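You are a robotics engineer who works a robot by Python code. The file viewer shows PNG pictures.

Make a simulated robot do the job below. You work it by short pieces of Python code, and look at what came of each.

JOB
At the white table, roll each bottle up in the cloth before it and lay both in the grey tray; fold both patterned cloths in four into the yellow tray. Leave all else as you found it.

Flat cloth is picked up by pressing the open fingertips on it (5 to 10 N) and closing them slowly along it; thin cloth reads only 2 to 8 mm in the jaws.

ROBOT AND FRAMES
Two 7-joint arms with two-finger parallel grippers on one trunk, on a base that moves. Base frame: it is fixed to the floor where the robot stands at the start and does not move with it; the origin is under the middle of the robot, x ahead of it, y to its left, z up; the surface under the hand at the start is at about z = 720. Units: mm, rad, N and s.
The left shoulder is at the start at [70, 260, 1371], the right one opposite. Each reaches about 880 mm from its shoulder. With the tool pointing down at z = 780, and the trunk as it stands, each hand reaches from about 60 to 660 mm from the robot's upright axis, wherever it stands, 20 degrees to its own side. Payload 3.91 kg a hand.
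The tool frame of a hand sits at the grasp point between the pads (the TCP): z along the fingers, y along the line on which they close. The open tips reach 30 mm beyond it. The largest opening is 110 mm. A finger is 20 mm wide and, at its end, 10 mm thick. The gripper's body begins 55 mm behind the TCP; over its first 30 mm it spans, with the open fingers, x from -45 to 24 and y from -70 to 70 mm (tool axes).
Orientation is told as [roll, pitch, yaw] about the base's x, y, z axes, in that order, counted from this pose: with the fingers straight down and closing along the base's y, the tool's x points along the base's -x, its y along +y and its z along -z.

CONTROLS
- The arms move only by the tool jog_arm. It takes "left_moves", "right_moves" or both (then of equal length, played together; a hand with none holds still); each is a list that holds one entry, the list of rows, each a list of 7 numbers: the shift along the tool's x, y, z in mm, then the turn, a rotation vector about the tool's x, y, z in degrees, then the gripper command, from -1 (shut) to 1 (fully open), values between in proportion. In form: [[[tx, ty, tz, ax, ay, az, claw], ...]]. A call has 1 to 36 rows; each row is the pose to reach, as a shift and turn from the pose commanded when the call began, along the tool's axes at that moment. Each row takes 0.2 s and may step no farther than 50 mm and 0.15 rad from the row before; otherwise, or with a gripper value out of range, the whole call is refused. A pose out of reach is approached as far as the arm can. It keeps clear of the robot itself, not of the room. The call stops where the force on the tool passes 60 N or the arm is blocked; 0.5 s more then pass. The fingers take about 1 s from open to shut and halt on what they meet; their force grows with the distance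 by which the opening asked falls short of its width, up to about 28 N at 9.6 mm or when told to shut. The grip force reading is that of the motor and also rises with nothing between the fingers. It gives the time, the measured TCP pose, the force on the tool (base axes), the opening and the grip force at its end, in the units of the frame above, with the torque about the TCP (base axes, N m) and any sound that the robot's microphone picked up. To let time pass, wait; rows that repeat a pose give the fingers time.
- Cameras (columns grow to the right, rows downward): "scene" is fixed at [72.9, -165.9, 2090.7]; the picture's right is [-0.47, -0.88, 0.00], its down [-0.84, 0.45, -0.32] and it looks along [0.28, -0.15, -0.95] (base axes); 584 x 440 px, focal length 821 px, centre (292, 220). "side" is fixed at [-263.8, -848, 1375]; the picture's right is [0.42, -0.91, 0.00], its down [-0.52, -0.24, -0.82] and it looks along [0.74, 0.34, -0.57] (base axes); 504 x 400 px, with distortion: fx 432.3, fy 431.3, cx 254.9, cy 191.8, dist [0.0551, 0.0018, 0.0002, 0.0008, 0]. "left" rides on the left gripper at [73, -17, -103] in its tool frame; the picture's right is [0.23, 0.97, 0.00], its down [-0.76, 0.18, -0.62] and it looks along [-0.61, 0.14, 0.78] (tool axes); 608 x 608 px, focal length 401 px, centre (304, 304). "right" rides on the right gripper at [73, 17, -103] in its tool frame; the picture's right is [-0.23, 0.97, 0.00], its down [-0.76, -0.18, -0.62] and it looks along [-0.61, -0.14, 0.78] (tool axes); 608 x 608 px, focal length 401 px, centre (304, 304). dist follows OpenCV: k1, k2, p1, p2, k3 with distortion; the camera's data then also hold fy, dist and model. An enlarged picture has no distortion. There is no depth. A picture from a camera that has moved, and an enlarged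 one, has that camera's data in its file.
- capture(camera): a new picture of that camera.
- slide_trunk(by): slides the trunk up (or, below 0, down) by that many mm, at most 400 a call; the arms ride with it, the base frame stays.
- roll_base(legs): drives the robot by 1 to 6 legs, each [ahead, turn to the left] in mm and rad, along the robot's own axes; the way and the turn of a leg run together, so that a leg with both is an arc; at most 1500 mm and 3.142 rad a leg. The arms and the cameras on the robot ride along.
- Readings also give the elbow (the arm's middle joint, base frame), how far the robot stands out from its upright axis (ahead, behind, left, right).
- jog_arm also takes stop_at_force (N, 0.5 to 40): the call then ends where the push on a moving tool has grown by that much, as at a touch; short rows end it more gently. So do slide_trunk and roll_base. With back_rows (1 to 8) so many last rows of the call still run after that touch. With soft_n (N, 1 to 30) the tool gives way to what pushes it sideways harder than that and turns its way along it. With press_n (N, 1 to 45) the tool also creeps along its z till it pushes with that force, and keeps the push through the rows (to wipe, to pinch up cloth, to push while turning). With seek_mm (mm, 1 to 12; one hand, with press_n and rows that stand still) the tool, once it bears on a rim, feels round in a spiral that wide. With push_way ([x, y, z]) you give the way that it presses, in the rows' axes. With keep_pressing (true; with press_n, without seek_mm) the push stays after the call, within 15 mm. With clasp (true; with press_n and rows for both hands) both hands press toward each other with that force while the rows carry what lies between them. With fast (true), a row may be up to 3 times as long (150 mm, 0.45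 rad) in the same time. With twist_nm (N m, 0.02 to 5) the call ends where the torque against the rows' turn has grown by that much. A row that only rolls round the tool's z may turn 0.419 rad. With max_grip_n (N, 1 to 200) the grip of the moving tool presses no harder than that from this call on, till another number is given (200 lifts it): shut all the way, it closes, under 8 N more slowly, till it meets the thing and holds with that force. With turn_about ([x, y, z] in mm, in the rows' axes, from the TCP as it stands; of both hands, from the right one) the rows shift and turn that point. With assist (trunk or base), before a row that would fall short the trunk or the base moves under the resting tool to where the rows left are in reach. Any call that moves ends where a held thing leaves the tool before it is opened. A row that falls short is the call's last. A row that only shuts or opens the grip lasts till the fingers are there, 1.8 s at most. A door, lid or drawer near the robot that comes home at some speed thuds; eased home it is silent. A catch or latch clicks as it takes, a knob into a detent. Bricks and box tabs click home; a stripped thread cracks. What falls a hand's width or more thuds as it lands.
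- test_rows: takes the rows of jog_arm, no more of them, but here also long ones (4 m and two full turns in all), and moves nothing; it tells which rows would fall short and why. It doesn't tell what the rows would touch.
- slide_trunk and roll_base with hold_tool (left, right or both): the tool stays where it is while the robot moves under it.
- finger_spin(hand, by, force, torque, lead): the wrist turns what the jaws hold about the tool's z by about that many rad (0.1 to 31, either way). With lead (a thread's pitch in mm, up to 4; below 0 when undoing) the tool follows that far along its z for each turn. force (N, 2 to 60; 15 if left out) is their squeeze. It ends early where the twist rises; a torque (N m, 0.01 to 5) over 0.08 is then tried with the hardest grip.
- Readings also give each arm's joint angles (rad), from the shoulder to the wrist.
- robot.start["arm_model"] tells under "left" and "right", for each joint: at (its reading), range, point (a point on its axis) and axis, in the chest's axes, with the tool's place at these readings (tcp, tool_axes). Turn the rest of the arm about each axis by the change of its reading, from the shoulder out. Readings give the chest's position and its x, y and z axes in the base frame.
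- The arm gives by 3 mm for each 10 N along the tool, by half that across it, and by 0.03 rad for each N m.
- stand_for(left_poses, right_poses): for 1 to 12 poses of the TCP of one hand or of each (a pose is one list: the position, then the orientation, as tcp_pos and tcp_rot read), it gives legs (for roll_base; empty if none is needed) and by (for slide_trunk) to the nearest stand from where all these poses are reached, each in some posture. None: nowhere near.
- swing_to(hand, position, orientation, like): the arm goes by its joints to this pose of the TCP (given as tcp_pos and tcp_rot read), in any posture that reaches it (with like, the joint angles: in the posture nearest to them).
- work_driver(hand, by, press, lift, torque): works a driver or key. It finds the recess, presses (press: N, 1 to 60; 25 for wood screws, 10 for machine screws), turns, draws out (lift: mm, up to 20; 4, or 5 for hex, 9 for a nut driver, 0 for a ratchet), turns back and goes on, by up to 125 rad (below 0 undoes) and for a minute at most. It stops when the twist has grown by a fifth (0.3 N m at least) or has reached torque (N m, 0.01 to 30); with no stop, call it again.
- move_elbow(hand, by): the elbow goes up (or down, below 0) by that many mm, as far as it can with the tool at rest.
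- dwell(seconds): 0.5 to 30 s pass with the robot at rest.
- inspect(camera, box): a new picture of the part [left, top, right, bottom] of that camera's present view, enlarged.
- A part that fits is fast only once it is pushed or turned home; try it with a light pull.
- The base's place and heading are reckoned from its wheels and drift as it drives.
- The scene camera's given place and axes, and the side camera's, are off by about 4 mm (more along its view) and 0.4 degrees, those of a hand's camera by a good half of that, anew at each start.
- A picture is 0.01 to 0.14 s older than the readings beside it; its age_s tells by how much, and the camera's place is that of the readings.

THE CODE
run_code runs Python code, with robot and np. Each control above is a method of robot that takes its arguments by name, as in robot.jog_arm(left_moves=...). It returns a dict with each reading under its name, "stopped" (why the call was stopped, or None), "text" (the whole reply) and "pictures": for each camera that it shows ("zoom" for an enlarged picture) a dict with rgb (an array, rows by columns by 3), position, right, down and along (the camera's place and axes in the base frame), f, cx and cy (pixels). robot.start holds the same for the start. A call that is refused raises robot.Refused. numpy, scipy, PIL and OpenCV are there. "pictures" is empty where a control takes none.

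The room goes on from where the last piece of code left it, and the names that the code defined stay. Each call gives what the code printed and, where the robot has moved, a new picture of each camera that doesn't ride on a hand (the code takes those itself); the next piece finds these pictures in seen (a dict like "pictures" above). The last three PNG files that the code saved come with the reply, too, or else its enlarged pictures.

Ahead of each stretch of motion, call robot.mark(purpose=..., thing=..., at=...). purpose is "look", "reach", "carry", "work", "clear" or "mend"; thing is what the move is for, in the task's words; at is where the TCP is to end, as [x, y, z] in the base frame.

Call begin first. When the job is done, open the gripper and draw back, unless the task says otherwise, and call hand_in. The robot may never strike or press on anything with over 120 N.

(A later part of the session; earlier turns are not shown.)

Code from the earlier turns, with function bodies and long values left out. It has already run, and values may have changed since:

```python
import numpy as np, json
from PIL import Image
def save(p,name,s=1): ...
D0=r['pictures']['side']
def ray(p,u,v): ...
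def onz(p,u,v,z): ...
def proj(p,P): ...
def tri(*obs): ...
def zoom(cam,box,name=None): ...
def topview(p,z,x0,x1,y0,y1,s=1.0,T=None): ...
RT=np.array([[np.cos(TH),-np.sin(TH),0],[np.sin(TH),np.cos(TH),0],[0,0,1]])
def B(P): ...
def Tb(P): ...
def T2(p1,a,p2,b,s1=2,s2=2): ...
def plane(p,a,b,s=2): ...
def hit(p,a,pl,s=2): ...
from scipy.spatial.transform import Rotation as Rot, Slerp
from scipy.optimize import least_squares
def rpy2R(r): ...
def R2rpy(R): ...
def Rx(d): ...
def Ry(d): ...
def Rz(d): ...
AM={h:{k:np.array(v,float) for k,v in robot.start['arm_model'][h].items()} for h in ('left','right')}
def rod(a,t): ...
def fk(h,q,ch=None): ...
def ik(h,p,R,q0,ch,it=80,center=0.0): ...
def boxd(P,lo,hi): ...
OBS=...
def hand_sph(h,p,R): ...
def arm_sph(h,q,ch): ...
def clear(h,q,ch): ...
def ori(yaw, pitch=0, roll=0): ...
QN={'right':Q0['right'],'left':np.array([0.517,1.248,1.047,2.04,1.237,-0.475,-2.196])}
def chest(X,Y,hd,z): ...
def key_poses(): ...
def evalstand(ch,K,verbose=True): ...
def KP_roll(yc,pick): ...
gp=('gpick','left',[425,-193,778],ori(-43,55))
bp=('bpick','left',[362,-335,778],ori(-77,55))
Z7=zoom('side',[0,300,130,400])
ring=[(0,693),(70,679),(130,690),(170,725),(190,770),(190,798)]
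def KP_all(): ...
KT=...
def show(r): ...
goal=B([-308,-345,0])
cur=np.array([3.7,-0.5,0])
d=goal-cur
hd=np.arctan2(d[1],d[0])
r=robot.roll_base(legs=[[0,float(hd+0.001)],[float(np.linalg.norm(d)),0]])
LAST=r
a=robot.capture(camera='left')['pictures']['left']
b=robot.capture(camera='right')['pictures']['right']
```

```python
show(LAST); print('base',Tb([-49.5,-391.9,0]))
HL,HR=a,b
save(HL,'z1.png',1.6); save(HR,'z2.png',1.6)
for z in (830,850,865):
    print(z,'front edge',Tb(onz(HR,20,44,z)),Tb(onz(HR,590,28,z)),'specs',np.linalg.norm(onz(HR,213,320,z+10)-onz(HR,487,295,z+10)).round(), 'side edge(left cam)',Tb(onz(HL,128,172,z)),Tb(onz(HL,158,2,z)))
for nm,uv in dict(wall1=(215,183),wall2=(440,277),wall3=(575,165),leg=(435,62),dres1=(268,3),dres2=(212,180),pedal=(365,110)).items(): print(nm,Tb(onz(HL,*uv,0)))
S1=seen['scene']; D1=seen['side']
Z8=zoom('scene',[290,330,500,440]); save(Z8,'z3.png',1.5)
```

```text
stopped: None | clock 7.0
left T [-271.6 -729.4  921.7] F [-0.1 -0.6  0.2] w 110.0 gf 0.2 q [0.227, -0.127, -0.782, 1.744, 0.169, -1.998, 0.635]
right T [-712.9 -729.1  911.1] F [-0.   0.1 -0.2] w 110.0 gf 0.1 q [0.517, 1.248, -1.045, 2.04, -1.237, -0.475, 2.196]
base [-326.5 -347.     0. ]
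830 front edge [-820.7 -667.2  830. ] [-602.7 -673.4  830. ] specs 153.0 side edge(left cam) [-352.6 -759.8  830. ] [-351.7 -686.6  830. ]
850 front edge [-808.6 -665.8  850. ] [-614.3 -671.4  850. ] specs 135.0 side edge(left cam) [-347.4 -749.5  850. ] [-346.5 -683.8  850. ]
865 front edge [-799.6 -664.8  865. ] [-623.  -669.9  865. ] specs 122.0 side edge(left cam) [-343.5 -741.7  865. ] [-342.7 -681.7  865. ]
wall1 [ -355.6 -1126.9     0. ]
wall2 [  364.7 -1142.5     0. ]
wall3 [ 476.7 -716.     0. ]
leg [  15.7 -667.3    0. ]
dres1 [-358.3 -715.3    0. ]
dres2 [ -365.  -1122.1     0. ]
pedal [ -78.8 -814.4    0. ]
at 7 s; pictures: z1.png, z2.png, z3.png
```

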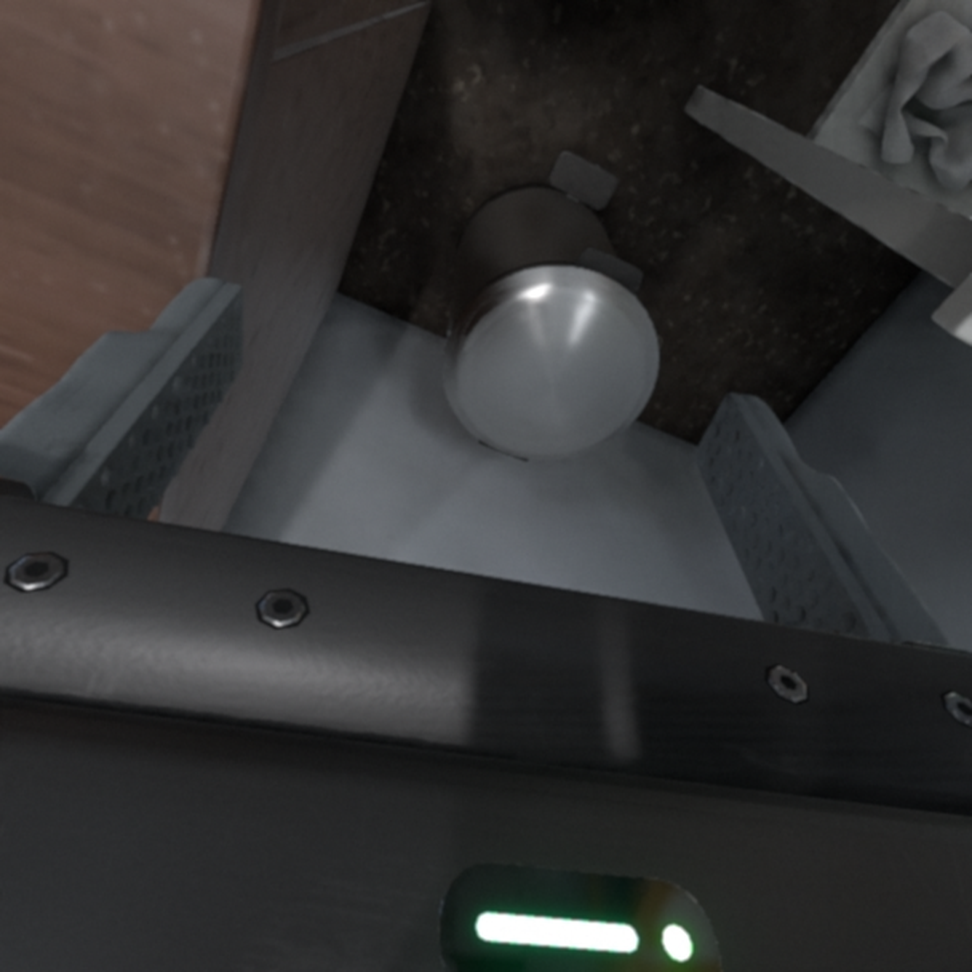

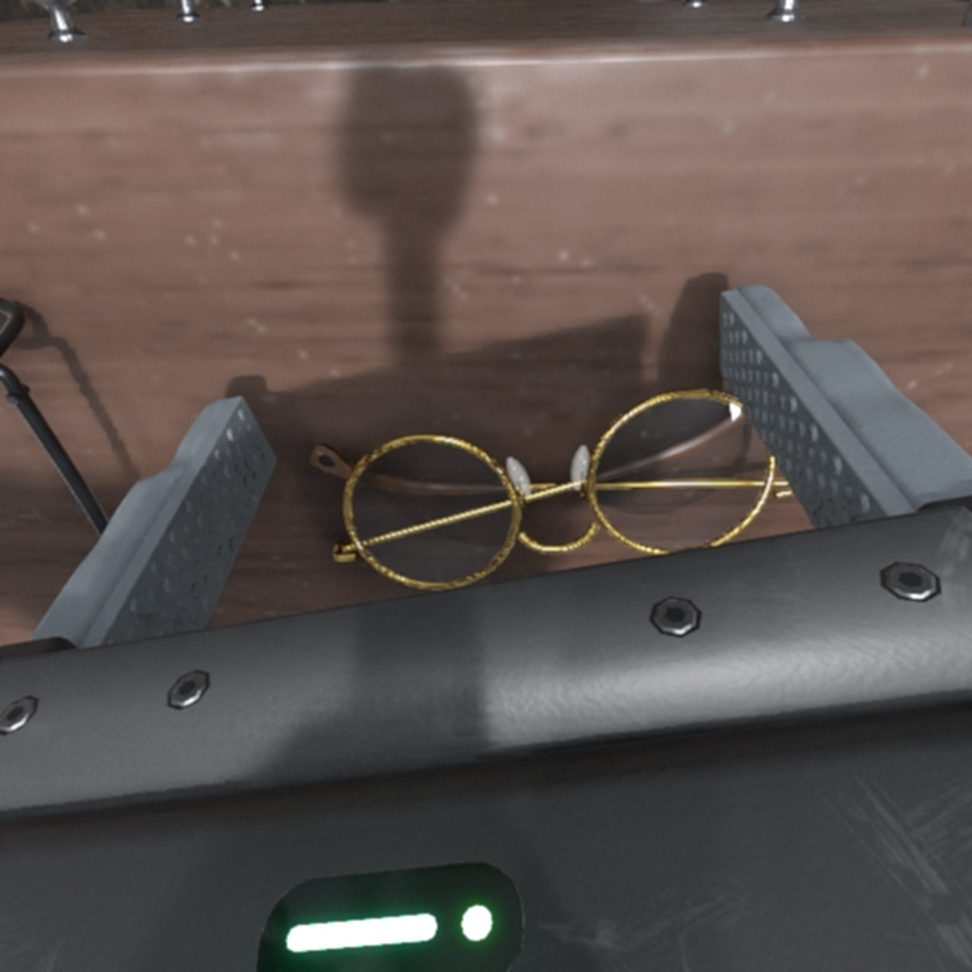

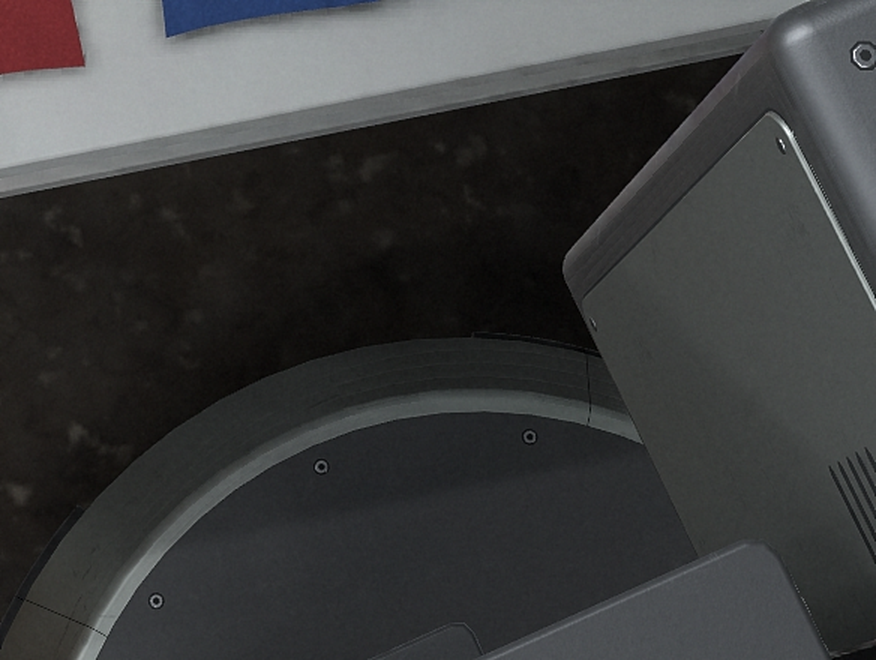

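```python
OBS['dresser']=([-1200,-1140,0],[-345,-645,860]); OBS['rwall']=([-3000,-1500,0],[900,-1125,3000])
CMD={}; GW={'left':110.,'right':110.}
def meas(h,r=None):
    r=r or LAST
    return Tb(r[h+'_tcp_pos']), RT.T@rpy2R(r[h+'_tcp_rot'])
def sync(hs=('left','right')):
    for h in hs: CMD[h]=meas(h)
def chestnow():
    return (Tb(LAST['chest position']), RT.T@np.array(LAST['chest axes']).T)
def qnow(h): return np.array(LAST[h+'_joint angles'])
def angd(A,Bm): return np.linalg.norm(Rot.from_matrix(A.T@Bm).as_rotvec())
from scipy.interpolate import PchipInterpolator, CubicSpline
def curve(h,wps,start=None):
    """wps: list of (p,R,w); None keeps the value. Returns dense samples + waypoint parameter."""
    p,R=CMD[h] if start is None else start[:2]; w=GW[h] if start is None else start[2]
    Ps=[np.array(p,float)];Rs=[R];Ws=[w]
    for a in wps:
        Ps.append(Ps[-1] if a[0] is None else np.array(a[0],float)); Rs.append(Rs[-1] if a[1] is None else a[1]); Ws.append(Ws[-1] if len(a)<3 or a[2] is None else a[2])
    return np.array(Ps),Rs,np.array(Ws,float)
def plan(W,vmax=40,amax=0.135,ease=True,nmin=1,smooth=True,starts=None):
    """W: {hand: waypoints} with equal counts -> {hand: [(p,R,w)...]}"""
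    C={h:curve(h,W[h],None if starts is None else starts[h]) for h in W}; n=len(next(iter(W.values())))
    dur=np.zeros(n)
    for h,(Ps,Rs,Ws) in C.items():
        for i in range(n): dur[i]=max(dur[i],np.linalg.norm(Ps[i+1]-Ps[i])/vmax,angd(Rs[i],Rs[i+1])/amax,abs(Ws[i+1]-Ws[i])/25,0.05)
    t=np.r_[0,np.cumsum(dur)]; T=t[-1]; N=max(nmin,int(np.ceil(T+(1.2 if ease and T>1.5 else 0))))
    while True:
        v=np.ones(N)
        if ease and N>=4: v[0]=0.5; v[-1]=0.35; v[-2]=0.8
        s=np.cumsum(v)/v.sum()*T; s[-1]=T; out={}; ok=True
        for h,(Ps,Rs,Ws) in C.items():
            P=PchipInterpolator(t,Ps)(s) if (smooth and n>1) else np.stack([np.interp(s,t,Ps[:,k]) for k in range(3)],1)
            RR=Slerp(t,Rot.from_matrix(np.array(Rs)))(np.clip(s,0,T)).as_matrix(); ww=np.interp(s,t,Ws)
            out[h]=[(P[i],RR[i],ww[i]) for i in range(N)]
            pp,rr=Ps[0],Rs[0]
            for a in out[h]:
                if np.linalg.norm(a[0]-pp)>min(49,vmax*1.2) or angd(rr,a[1])>0.147: ok=False
                pp,rr=a[0],a[1]
        if ok: return out
        N+=1
def torows(h,L):
    p0,R0=CMD[h]
    return [[*[round(float(x),2) for x in R0.T@(p-p0)],*[round(float(x),3) for x in Rot.from_matrix(R0.T@R).as_rotvec(degrees=True)],float(np.clip(w/55-1,-1,1))] for p,R,w in L]
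def check(PL,ch=None,q0=None,center=0.0,test=True):
    ch=ch or chestnow(); res={}
    for h,L in PL.items():
        q=qnow(h) if q0 is None else q0[h]; worst=(1e9,); me=0; 
        for i,(p,R,w) in enumerate(L):
            q,ep,er=ik(h,p,R,q,ch,it=40,center=center); c=clear(h,q,ch); me=max(me,ep)
            if c[0]<worst[0]: worst=c+(i,)
        print(h,'rows',len(L),'min clear',worst,'max err %.1f'%me,'q',np.round(q,2).tolist(),'elbow',fk(h,q,ch)[2][3].round()); res[h]=q
    if test:
        try: print(robot.test_rows(**{h+'_moves':[torows(h,L[:36])] for h,L in PL.items()})['text'])
        except robot.Refused as e: print('refused',e)
    return res
def run(PL,quiet=False,**kw):
    global LAST
    n=len(next(iter(PL.values())))
    k=int(np.ceil(n/36)); m=int(np.ceil(n/k))
    for i in range(0,n,m):
        r=robot.jog_arm(**{h+'_moves':[torows(h,L[i:i+m])] for h,L in PL.items()},**kw); LAST=r
        for h,L in PL.items():
            p,R,w=L[i:i+m][-1]; CMD[h]=(np.array(p),R); GW[h]=w
            mp,mR=meas(h)
            if r['stopped'] or 'press_n' in kw or np.linalg.norm(mp-p)>4 or angd(mR,R)>0.03:
                if not quiet: print(' resync',h,'off',mp-p,round(angd(mR,R),3))
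                CMD[h]=(mp,R if angd(mR,R)<0.015 else mR)
        if r['stopped']: break
    if not quiet:
        show(r)
        ex=[l for l in r['text'].split('\n') if not any(l.startswith(k) for k in ('clock','left_','right_','trunk travel','robot x','stands out','chest'))]
        if ex: print('  >>',ex)
        print('  clear',{h:clear(h,qnow(h),chestnow()) for h in PL})
    return r
def mark(purpose,thing,p): robot.mark(purpose=purpose,thing=thing,at=[float(x) for x in B(p).round()])
def cap(c): return robot.capture(camera=c)['pictures'][c]
def hands(name='hands.png'):
    a,b=cap('left'),cap('right'); Image.fromarray(np.hstack([a['rgb'],b['rgb']])).save(name); return a,b
sync(); ch=chestnow(); HD=np.degrees(np.arctan2(ch[1][1,0],ch[1][0,0])); print(ch[0],HD)
def rob(p): return np.r_[(ch[0]+ch[1]@np.array([p[0],p[1],0]))[:2],p[2]]
PL=plan({'left':[(rob([450,90,1000]),ori(HD-43,66),80)]}); check(PL)
print(rob([450,90,1000]))
```

```text
[-326.1 -346.7 1371. ] -79.84187193522006
left rows 12 min clear (121, 'dresser', 2, 0) max err 0.0 q [-0.07, -0.25, 0.34, 2.1, -1.35, -0.74, 0.34] elbow [-138. -388. 1000.]
every row is in reach
[-158.1 -773.8 1000. ]
at 7 s; pictures: scene, side
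```

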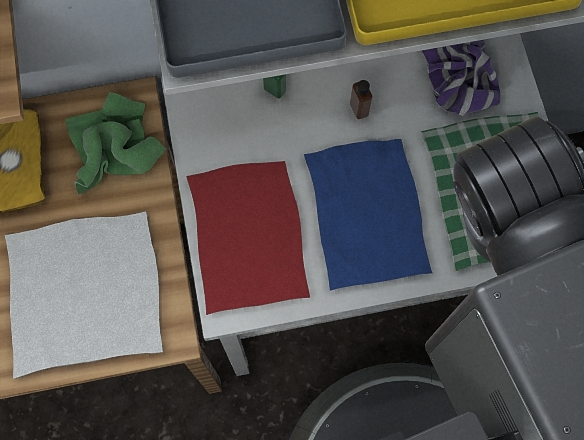

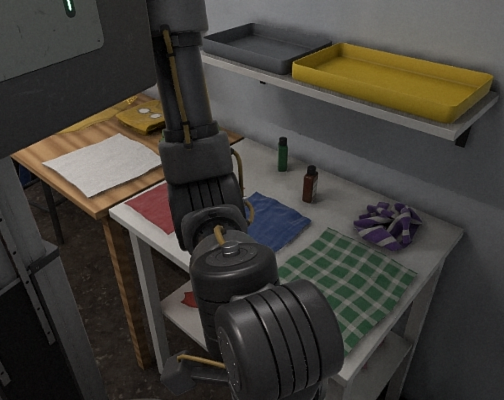

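```python
tgt=rob([470,130,1085])
PL=plan({'left':[(tgt,ori(HD-43,66),80)]}); check(PL)
mark('reach','green bottle',tgt)
r=run(PL)
HL=cap('left'); save(HL,'z1.png',1.6)
```

```text
left rows 12 min clear (125, 'dresser', 2, 0) max err 1.8 q [0.18, -0.37, 0.01, 2.3, 1.44, -1.98, -2.1] elbow [-175. -487. 1030.]
left hand would fall short: row 9, 10, 11, 12 (row 9: the arm would meet the robot's body; short by 19.0 mm and 0.105 rad; another posture of the arm reaches the last pose; with assist the robot looks for a place from which the rows are in reach)
 resync left off [-43.9  17.1 -46.3] 0.384
stopped: None | clock 10.7
left T [-159.1 -769.4 1038.7] F [-0.9 -0.5  0. ] w 86.4 gf 0.1 q [0.045, -0.148, -0.49, 2.292, 1.154, -1.593, -1.199]
right T [-712.7 -728.1  911.7] F [ 0.1  0.  -0.1] w 110.0 gf 0.0 q [0.517, 1.248, -1.047, 2.039, -1.236, -0.476, 2.194]
  >> ["left hand out of reach, approached as far as the arm can: row 9 (row 9: the arm would meet the robot's body; short by 19.0 mm and 0.105 rad)", "left joints allow a turn about the tool's z of: [0.698, -4.189]"]
  clear {'left': (235, 'table', 22)}
at 11 s; pictures: scene, side, z1.png
```

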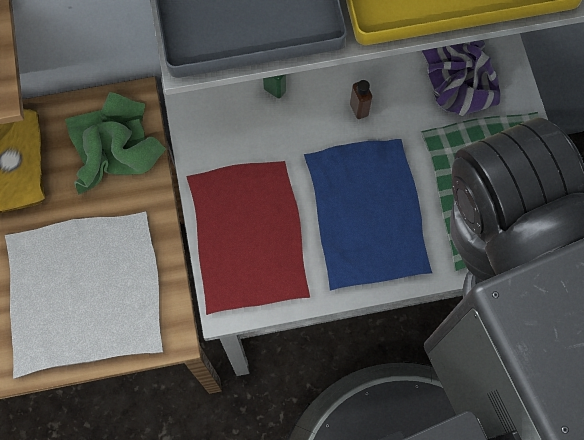

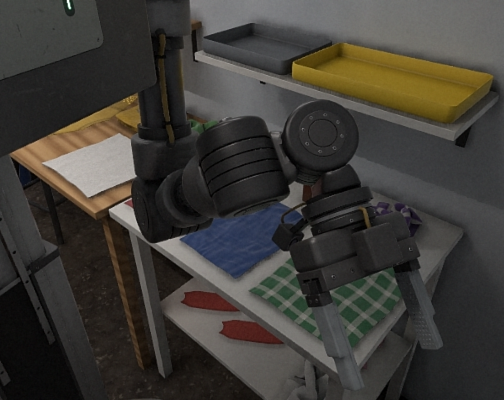

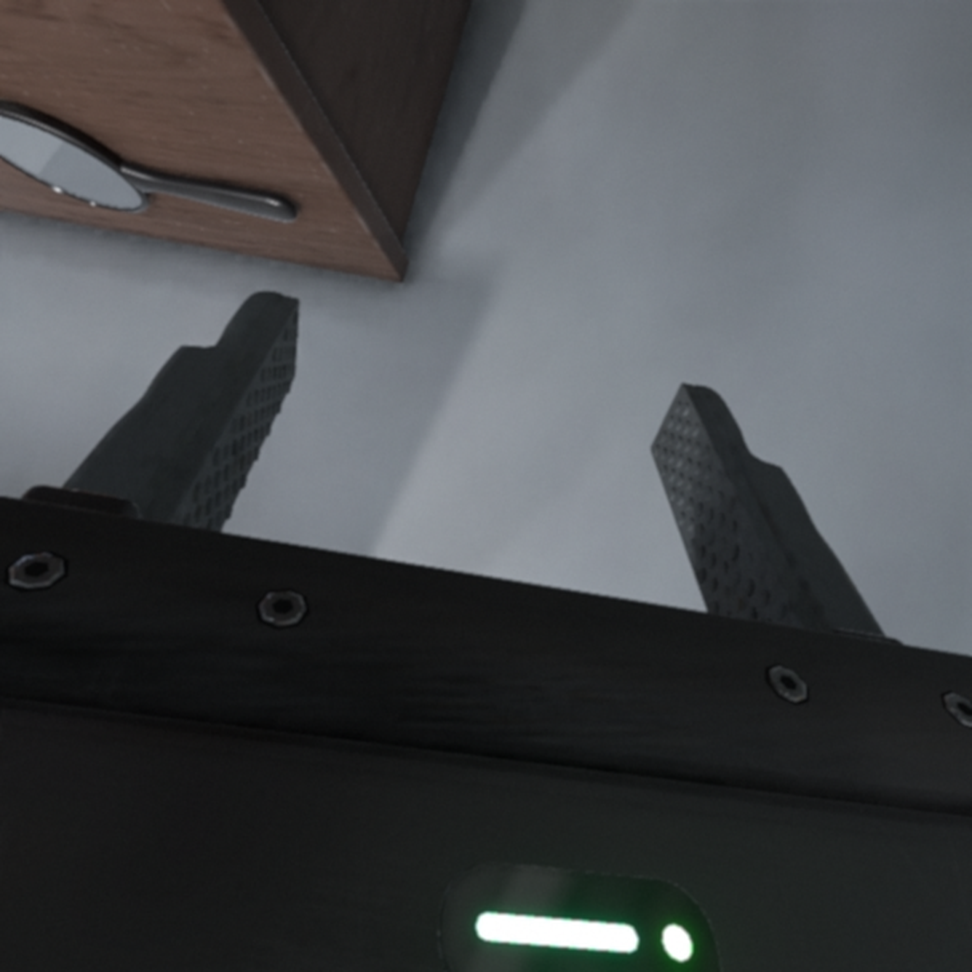

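```python
def swingcheck(h,q1,ch=None):
    ch=ch or chestnow(); q0=qnow(h); out=[]
    for s in np.linspace(0,1,11):
        q=q0+(q1-q0)*s; p,R,pts,_=fk(h,q,ch); out.append((clear(h,q,ch),p.round().tolist(),pts[3].round().tolist()))
    for o in out[::2]: print(o)
ch=chestnow()
for t in ([470,130,1085],[520,150,1085]):
    q,ep,er=ik('left',rob(t),ori(HD-43,70),QN['left'],ch,center=0.1); print(q.round(2).tolist(),ep,er); swingcheck('left',q)
```

```text
[0.28, 0.76, -0.72, 2.28, -0.31, -0.62, 0.89] 0.0018957359047418925 0.0001744952928188817
((235, 'table', 22), [-158.0, -769.0, 1038.0], [-118.0, -424.0, 1001.0])
((211, 'table', 22), [-104.0, -803.0, 1062.0], [-49.0, -429.0, 997.0])
((207, 'shelf', 22), [-81.0, -829.0, 1099.0], [20.0, -433.0, 1006.0])
((140, 'shelf', 22), [-88.0, -837.0, 1124.0], [86.0, -434.0, 1026.0])
((79, 'shelf', 22), [-108.0, -824.0, 1120.0], [148.0, -432.0, 1058.0])
((39, 'shelf', 22), [-115.0, -785.0, 1085.0], [203.0, -425.0, 1101.0])
[0.41, 0.79, -0.75, 2.14, -0.35, -0.5, 0.97] 0.0012787407332517549 0.00011580678281723941
((235, 'table', 22), [-158.0, -769.0, 1038.0], [-118.0, -424.0, 1001.0])
((212, 'table', 22), [-100.0, -815.0, 1065.0], [-46.0, -438.0, 999.0])
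((199, 'shelf', 22), [-77.0, -851.0, 1106.0], [27.0, -450.0, 1011.0])
((129, 'shelf', 22), [-82.0, -868.0, 1132.0], [97.0, -458.0, 1036.0])
((69, 'shelf', 22), [-95.0, -862.0, 1124.0], [161.0, -460.0, 1074.0])
((34, 'rimf', 22), [-86.0, -831.0, 1085.0], [216.0, -454.0, 1122.0])
at 11 s; pictures: none, as the robot has not moved
```

```python
def swing(h,p,R,q):
    global LAST
    r=robot.swing_to(hand=h,position=[float(x) for x in B(p)],orientation=[float(x) for x in R2rpy(RT@R)],like=[float(x) for x in q]); LAST=r
    mp,mR=meas(h); CMD[h]=(np.array(p,float),R) if np.linalg.norm(mp-p)<4 and angd(mR,R)<0.03 else (mp,mR)
    show(r); return r
tgt=rob([520,140,1085]); Rt=ori(HD-43,70)
q,ep,er=ik('left',tgt,Rt,[0.3,0.45,-0.6,2.15,-0.1,-0.8,0.5],ch); print(q.round(2).tolist(),ep,er); swingcheck('left',q)
if clear('left',q,ch)[0]>60 and ep<1:
    mark('reach','green bottle',tgt)
    r=swing('left',tgt,Rt,q)
    HL=cap('left'); save(HL,'z1.png',1.6)
```

```text
[0.34, 0.7, -0.62, 2.14, -0.46, -0.53, 0.94] 0.00038430293012953003 5.133742219221309e-05
((235, 'table', 22), [-158.0, -769.0, 1038.0], [-118.0, -424.0, 1001.0])
((213, 'table', 22), [-100.0, -813.0, 1063.0], [-52.0, -435.0, 998.0])
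((213, 'shelf', 22), [-75.0, -849.0, 1102.0], [14.0, -444.0, 1007.0])
((148, 'shelf', 22), [-81.0, -868.0, 1128.0], [78.0, -451.0, 1027.0])
((89, 'shelf', 22), [-97.0, -863.0, 1122.0], [138.0, -454.0, 1057.0])
((47, 'shelf', 22), [-96.0, -833.0, 1085.0], [192.0, -451.0, 1097.0])
at 11 s; pictures: none, as the robot has not moved
```

```python
def ikfix(h,p,R,q0,ch,j,val):
    lo,hi=AM[h]['range'].T; idx=[i for i in range(7) if i!=j]
    def f(x):
        q=np.insert(x,j,val); pp,RR,_,_=fk(h,q,ch); return np.r_[(p-pp)/300,Rot.from_matrix(R@RR.T).as_rotvec()]
    s=least_squares(f,np.clip(np.array(q0)[idx],lo[idx]+0.04,hi[idx]-0.04),bounds=(lo[idx]+0.03,hi[idx]-0.03)); q=np.insert(s.x,j,val)
    return q,np.linalg.norm(s.fun[:3])*300,np.degrees(np.linalg.norm(s.fun[3:]))
for v in (0.2,0.35,0.5):
    qq,ep,er=ikfix('left',tgt,Rt,q,ch,1,v); print(v,qq.round(2).tolist(),round(ep,1),clear('left',qq,ch),fk('left',qq,ch)[2][3])
qq,ep,er=ikfix('left',tgt,Rt,q,ch,1,0.45); swingcheck('left',qq)
if clear('left',qq,ch)[0]>80 and ep<1:
    mark('reach','green bottle',tgt)
    r=swing('left',tgt,Rt,qq)
    HL=cap('left'); save(HL,'z1.png',1.6)
```

```text
0.2 [0.18, 0.2, 0.07, 2.12, -1.17, -0.6, 0.81] 0.0 (191, 'shelf', 22) [  35.8 -448.8 1012.5]
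0.35 [0.18, 0.35, -0.11, 2.12, -0.97, -0.58, 0.84] 0.0 (142, 'shelf', 22) [  84.4 -439.6 1026.6]
0.5 [0.22, 0.5, -0.29, 2.13, -0.76, -0.55, 0.88] 0.0 (94, 'shelf', 22) [ 131.7 -438.2 1049.7]
((235, 'table', 22), [-158.0, -769.0, 1038.0], [-118.0, -424.0, 1001.0])
((216, 'table', 22), [-94.0, -812.0, 1060.0], [-71.0, -429.0, 997.0])
((210, 'table', 22), [-64.0, -848.0, 1096.0], [-22.0, -433.0, 999.0])
((201, 'shelf', 22), [-68.0, -868.0, 1122.0], [25.0, -436.0, 1007.0])
((154, 'shelf', 22), [-87.0, -864.0, 1118.0], [72.0, -438.0, 1021.0])
((110, 'shelf', 22), [-96.0, -833.0, 1085.0], [116.0, -438.0, 1041.0])
stopped: None | clock 13.6
left T [ -96.  -832.3 1084.8] F [-0.8 -0.4  0.4] w 86.4 gf 0.1 q [0.389, 0.747, -0.709, 2.142, -0.387, -0.531, 0.963]
right T [-712.9 -728.3  911.4] F [ 0.3  0.2 -0.3] w 110.0 gf 0.1 q [0.517, 1.248, -1.047, 2.039, -1.237, -0.476, 2.194]
at 14 s; pictures: scene, side, z1.png
```

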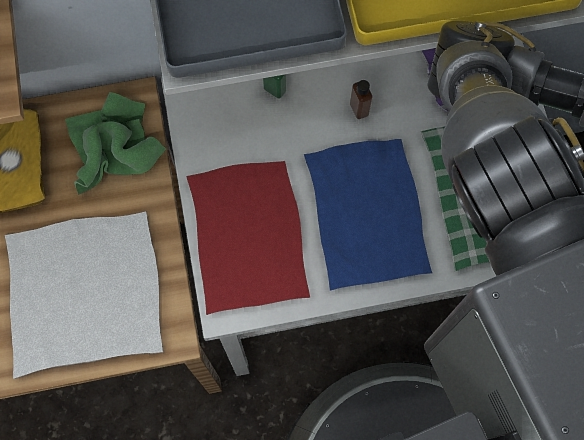

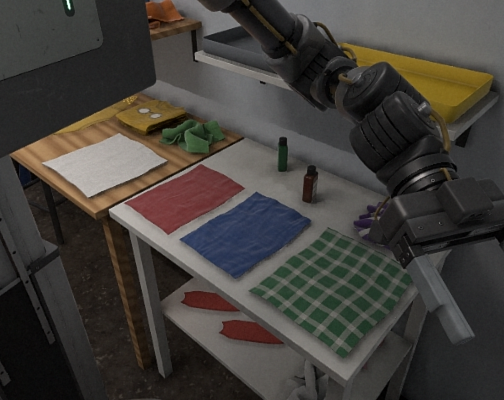

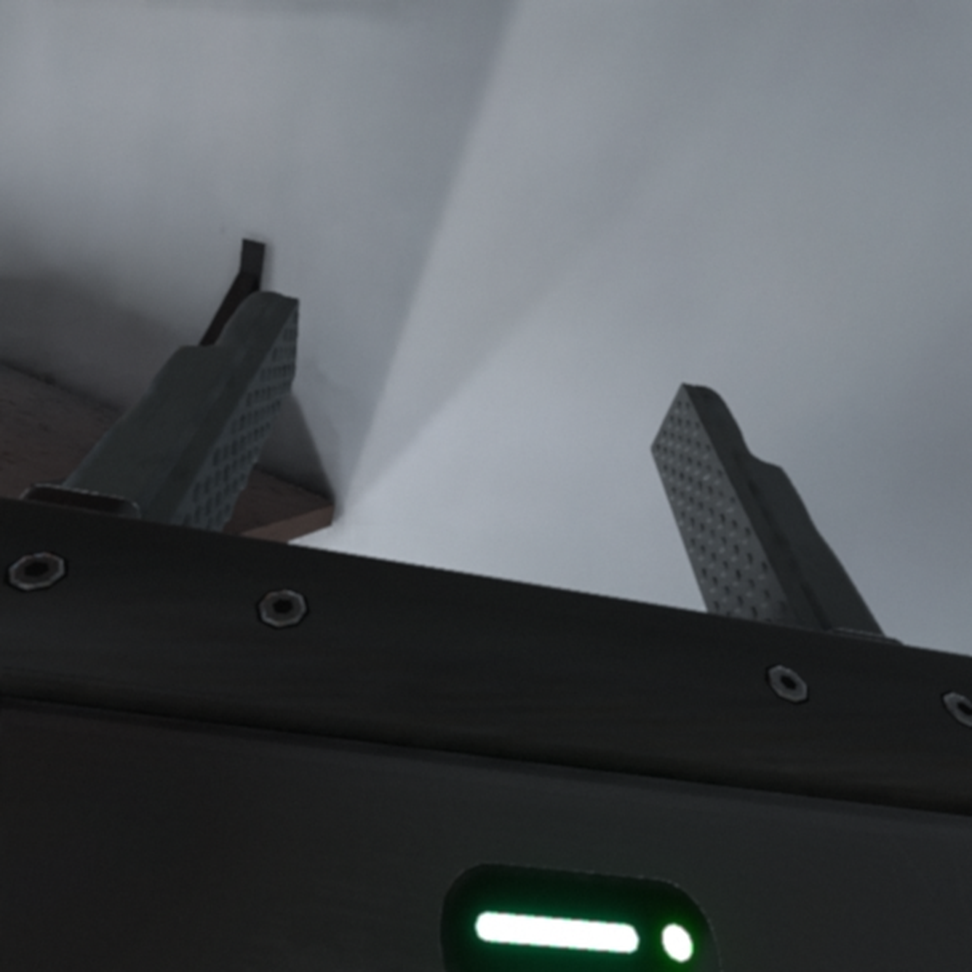

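```python
def onY(p,u,v,Y):
    o,d=ray(p,u,v); o=Tb(o); d=d@RT; return o+d*(Y-o[1])/d[1]
for uv in [(332,505),(333,522),(0,360),(253,242)]: print(onY(HL,uv[0]/1.6,uv[1]/1.6,-1130))
OBS['dshelf']=([-1200,-1140,1130],[-335,-870,1500]); OBS['dresser']=([-1200,-1140,0],[-345,-660,900])
def sweep(h,q):
    out=[]
    for a in np.linspace(HD,0,17):
        c=(ch[0],Rz(a)); out.append(clear(h,q,c)+(round(a),))
    return min(out)
print('now',sweep('right',qnow('right')),sweep('left',qnow('left')))
for t,yw,pt in [([400,-120,1060],45,60),([380,-60,1060],60,50),([400,-50,1040],60,40),([350,-30,1040],80,38),([450,-200,1050],20,70),([420,-80,1020],50,50)]:
    q,ep,er=ik('right',rob(t),ori(HD+yw,pt),qnow('right'),ch,center=0.1); e=fk('right',q)[2][3]
    print(t,yw,pt,q.round(2).tolist(),round(ep,1),'elbow',e.round(),np.hypot(*e[:2]).round(),sweep('right',q))
```

```text
[ -364.9 -1130.   1257. ]
[ -361.2 -1130.   1271.4]
[ -861.7 -1130.   1256.6]
[ -485.9 -1130.   1063.9]
now (-164, 'dshelf', 22, -25) (30, 'rimf', 22, -70)
[400, -120, 1060] 45 60 [0.5, 0.89, -1.22, 2.43, -0.08, -0.84, 0.93] 0.0 elbow [ 204. -537. -222.] 574.0 (-90, 'dshelf', 22, -35)
[380, -60, 1060] 60 50 [1.01, 0.72, -1.55, 2.41, -0.56, -0.82, 1.49] 0.0 elbow [ 329. -486. -161.] 587.0 (-122, 'dshelf', 22, -45)
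[400, -50, 1040] 60 40 [1.05, 0.56, -1.42, 2.3, -1.02, -0.76, 1.84] 0.0 elbow [ 364. -436. -163.] 568.0 (-110, 'dshelf', 22, -45)
[350, -30, 1040] 80 38 [1.08, 0.52, -1.46, 2.32, -1.03, -0.57, 1.64] 0.0 elbow [ 375. -422. -158.] 564.0 (-104, 'dshelf', 22, -50)
[450, -200, 1050] 20 70 [-0.18, 0.53, -0.41, 2.33, 0.05, -0.76, 0.4] 0.0 elbow [  39. -440. -333.] 441.0 (23, 'dshelf', 1, -60)
[420, -80, 1020] 50 50 [0.52, 0.66, -0.97, 2.27, -0.76, -0.86, 1.28] 0.0 elbow [ 240. -471. -265.] 529.0 (-46, 'dshelf', 22, -35)
at 14 s; pictures: none, as the robot has not moved
```

```python
OBS['dshelf']=([-1200,-1140,1250],[-350,-860,1500]); OBS['dbracket']=([-520,-1140,1050],[-450,-960,1260]); OBS['dresser']=([-1200,-1140,0],[-345,-660,870])
def ok_rows(PL):
    n=len(next(iter(PL.values())))
    if n>36:
        idx=np.unique(np.linspace(0,n-1,36).round().astype(int)); PL={h:[L[i] for i in idx] for h,L in PL.items()}
    t=robot.test_rows(**{h+'_moves':[torows(h,L)] for h,L in PL.items()})['text']; print('test:',t); return t.startswith('every row is in reach')
def pre(PL,minclear=10,center=0.1):
    ch=chestnow(); good=True
    for h,L in PL.items():
        q=qnow(h); worst=(1e9,); me=0
        for i,(p,R,w) in enumerate(L):
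            q,ep,er=ik(h,p,R,q,ch,it=40,center=center); c=clear(h,q,ch); me=max(me,ep)
            if c[0]<worst[0]: worst=c+(i,)
        print(h,'rows',len(L),'min clear',worst,'max err %.1f'%me,'q',np.round(q,2).tolist(),'elbow',fk(h,q,ch)[2][3].round())
        good&=worst[0]>=minclear
    return ok_rows(PL) and good
p0=CMD['right'][0]
mid=rob([350,-340,1010]); fin=rob([440,-150,1060])
PL=plan({'right':[(p0+[5,5,45],ori(HD,3),100),(mid,ori(HD+18,35),70),(fin,ori(HD+30,62),40)]})
good=pre(PL); print(mid,fin)
q,ep,er=ik('right',fin,ori(HD+30,62),qnow('right'),ch,center=0.1); print(q.round(2).tolist(),fk('right',q)[2][3],sweep('right',q))
PLa={'right':PL['right'][:7]}; PLb={'right':PL['right'][7:]}; print(PLa['right'][-1][0])
if good:
    mark('clear','chest of drawers',fin)
    r=run(PLa); HR=cap('right'); save(HR,'z1.png',1.4)
```

```text
right rows 13 min clear (71, 'dshelf', 17, 0) max err 1.5 q [0.24, 0.78, -0.92, 2.39, 0.07, -0.96, 0.72] elbow [-798. -589. 1097.]
test: every row is in reach
[-598.6 -749.8 1010. ] [-395.7 -804.9 1060. ]
[0.11, 0.68, -0.67, 2.39, -0.18, -0.96, 0.77] [ 127.7 -483.2 -301.5] (58, 'dbracket', 22, -25)
[-586.4 -752.8 1014.3]
stopped: None | clock 15.5
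left T [ -95.8 -832.3 1085.3] F [-0.9 -0.4  0.3] w 86.4 gf 0.1 q [0.391, 0.747, -0.709, 2.143, -0.389, -0.531, 0.963]
right T [-586.5 -751.8 1014.6] F [ 0.8  0.6 -1.1] w 67.3 gf 0.1 q [0.265, 1.337, -0.929, 2.482, -0.471, -0.876, 1.592]
  >> ["right joints allow a turn about the tool's z of: [1.396, -4.712]"]
  clear {'right': (153, 'dshelf', 17)}
at 16 s; pictures: scene, side, z1.png
```

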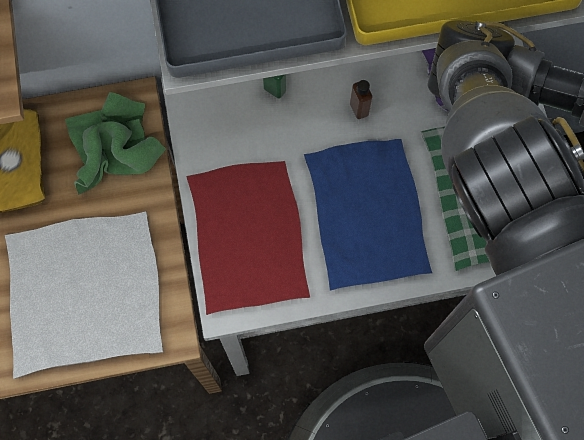

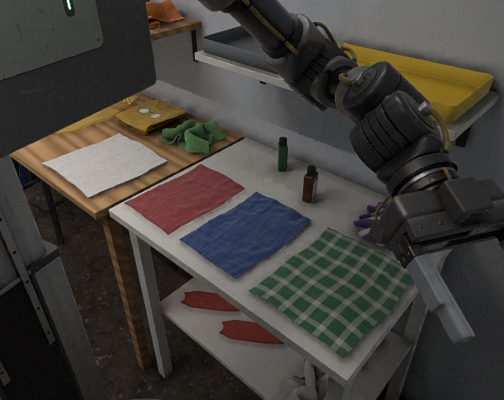

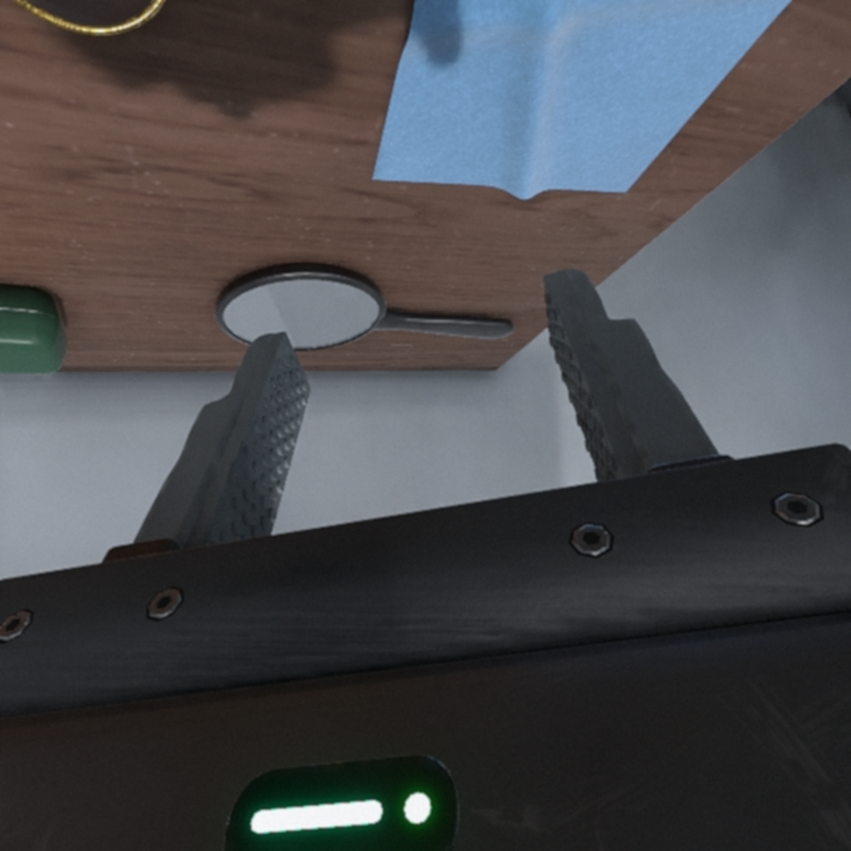

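```python
fin=rob([460,-150,1050])
PL=plan({'right':[(fin,ori(HD+30,62),40)]})
if pre(PL):
    mark('clear','chest of drawers',fin); r=run(PL)
    print('elbow',Tb(r['right_elbow']),fk('right',qnow('right'))[2][3],sweep('right',qnow('right')),sweep('left',qnow('left')), r['stands out'])
    HR=cap('right'); save(HR,'z1.png',1.2)
```

```text
right rows 7 min clear (119, 'dbracket', 1, 6) max err 0.0 q [0.21, 0.72, -0.78, 2.32, -0.1, -0.92, 0.79] elbow [-784. -582. 1083.]
test: every row is in reach
stopped: None | clock 17.6
left T [ -95.9 -832.3 1085.2] F [-0.7 -0.4  0.3] w 86.4 gf 0.1 q [0.391, 0.747, -0.709, 2.143, -0.389, -0.531, 0.963]
right T [-391.9 -823.5 1050.7] F [ 1.   0.5 -1.6] w 39.2 gf 0.0 q [0.194, 0.709, -0.761, 2.321, -0.124, -0.922, 0.789]
  >> ["right joints allow a turn about the tool's z of: [2.094, -3.665]"]
  clear {'right': (120, 'dbracket', 1)}
elbow [-781.7 -579.1 1080. ] [ 150.  -490.1 -291. ] (46, 'dbracket', 22, -30) (30, 'rimf', 22, -70) [580.0, 280.0, 580.0, 570.0]
at 18 s; pictures: scene, side, z1.png
```

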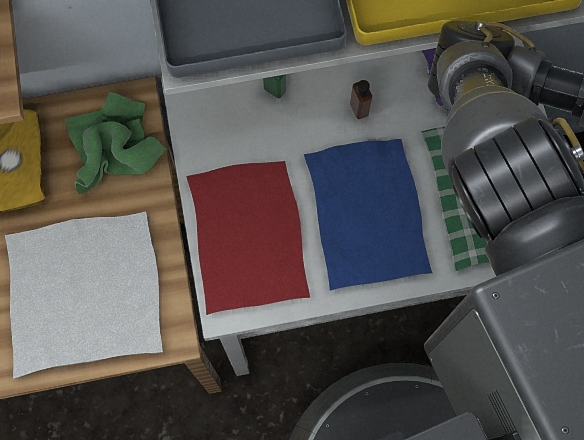

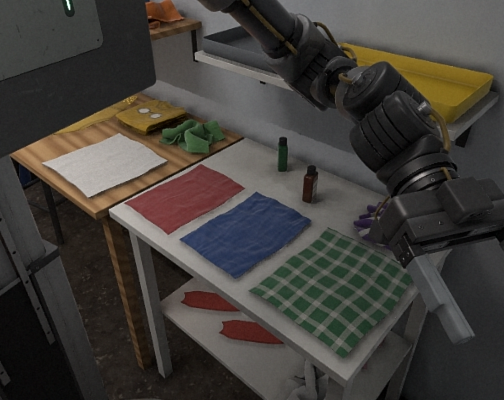

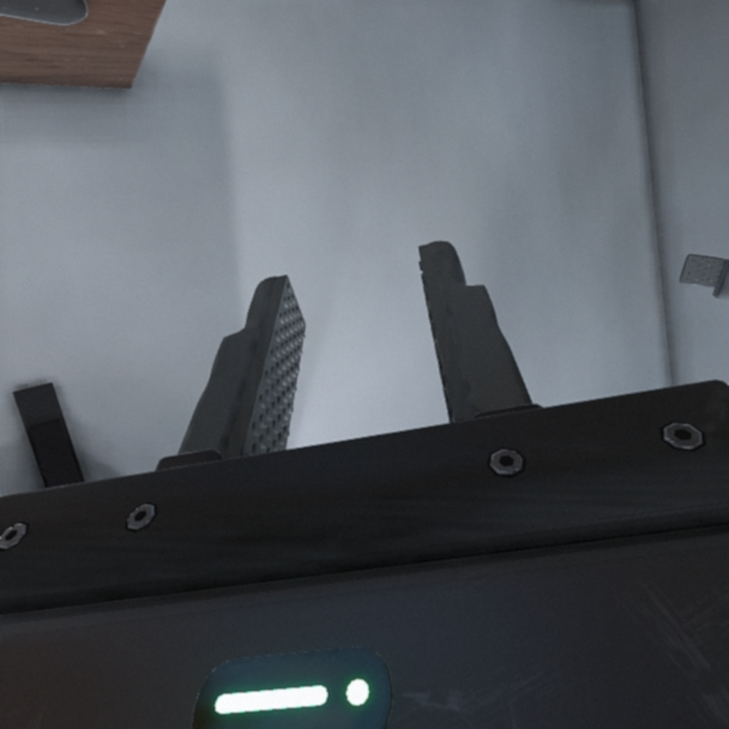

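```python
pts=[(62,660),(100,575),(160,510),(240,452),(330,412),(420,392),(500,390),(580,402),(635,420)]
P=np.array([Tb(onz(Z8,a/1.5,b/1.5,250)) for a,b in pts])
s=least_squares(lambda x:np.hypot(P[:,0]-x[0],P[:,1]-x[1])-x[2],[-326,-347,230]); print(s.x,s.fun)
s=least_squares(lambda x:np.hypot(P[:,0]-x[0],P[:,1]-x[1])-231,[-326,-347]); print(s.x,s.fun)
mark('reach','green bottle',[194,-207,1085])
r=robot.roll_base(legs=[[0,float(np.radians(-HD))]]); LAST=r; sync(); show(r); print(r['stopped'],r['robot x, y, heading'],chestnow())
```

```text
[-306.3 -338.   240.9] [-2.1  2.5  0.9 -0.4 -1.  -0.6 -0.2  0.4  0.3]
[-295.4 -336. ] [-0.1  3.1  0.5 -1.5 -2.2 -1.5 -0.3  1.3  2.1]
stopped: None | clock 21.5
left T [ 191.  -194.8 1085. ] F [ 0.1 -0.7  0.4] w 86.4 gf 0.0 q [0.389, 0.747, -0.709, 2.143, -0.387, -0.531, 0.963]
right T [ 136.1 -486.6 1050.6] F [-0.3  1.5 -1.7] w 39.2 gf 0.0 q [0.194, 0.712, -0.761, 2.321, -0.126, -0.92, 0.792]
None [-45.4, -389.8, -0.282] (array([-325.6, -345.8, 1371.2]), array([[ 1., -0.,  0.],
       [ 0.,  1., -0.],
       [-0.,  0.,  1.]]))
at 22 s; pictures: scene, side
```

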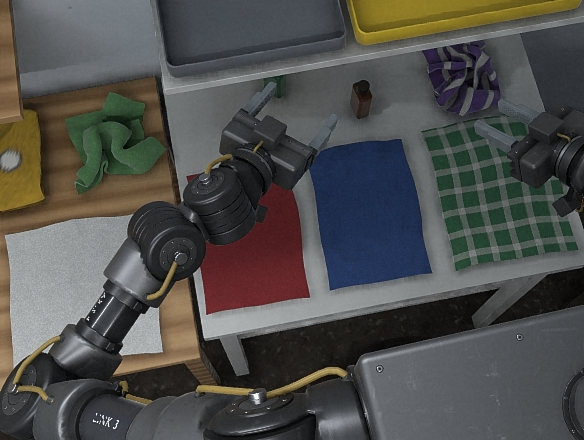

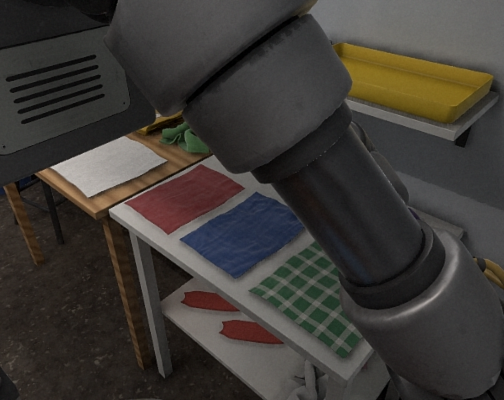

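```python
from PIL import ImageDraw
def finger_edges(h,r=None):
    r=r or LAST; p=np.array(r[h+'_tcp_pos']); R=rpy2R(r[h+'_tcp_rot']); w=r[h+'_gripper_width']/2; E=[]
    for s in (1,-1):
        c=[p+R@np.array([x,s*y,z]) for z in (30,0) for x,y in ((10,w),(-10,w),(-10,w+10),(10,w+10))]
        E+=[(c[i],c[(i+1)%4]) for i in range(4)]+[(c[i],c[i+4]) for i in range(4)]
    return E
def overlay(p,E,name,s=2,col=(255,0,0)):
    im=Image.fromarray(p['rgb']); im=im.resize((int(im.width*s),int(im.height*s)),Image.LANCZOS); d=ImageDraw.Draw(im)
    for a,b in E:
        d.line([tuple(proj(p,a)*s),tuple(proj(p,b)*s)],fill=col,width=1)
    im.save(name)
Za=zoom('scene',[225,65,355,165]); overlay(Za,finger_edges('left'),'z1.png')
Zb2=zoom('scene',[455,80,575,170]); overlay(Zb2,finger_edges('right'),'z2.png')
HL,HR=hands()
```

```text
at 22 s; pictures: z1.png, z2.png, hands.png
```

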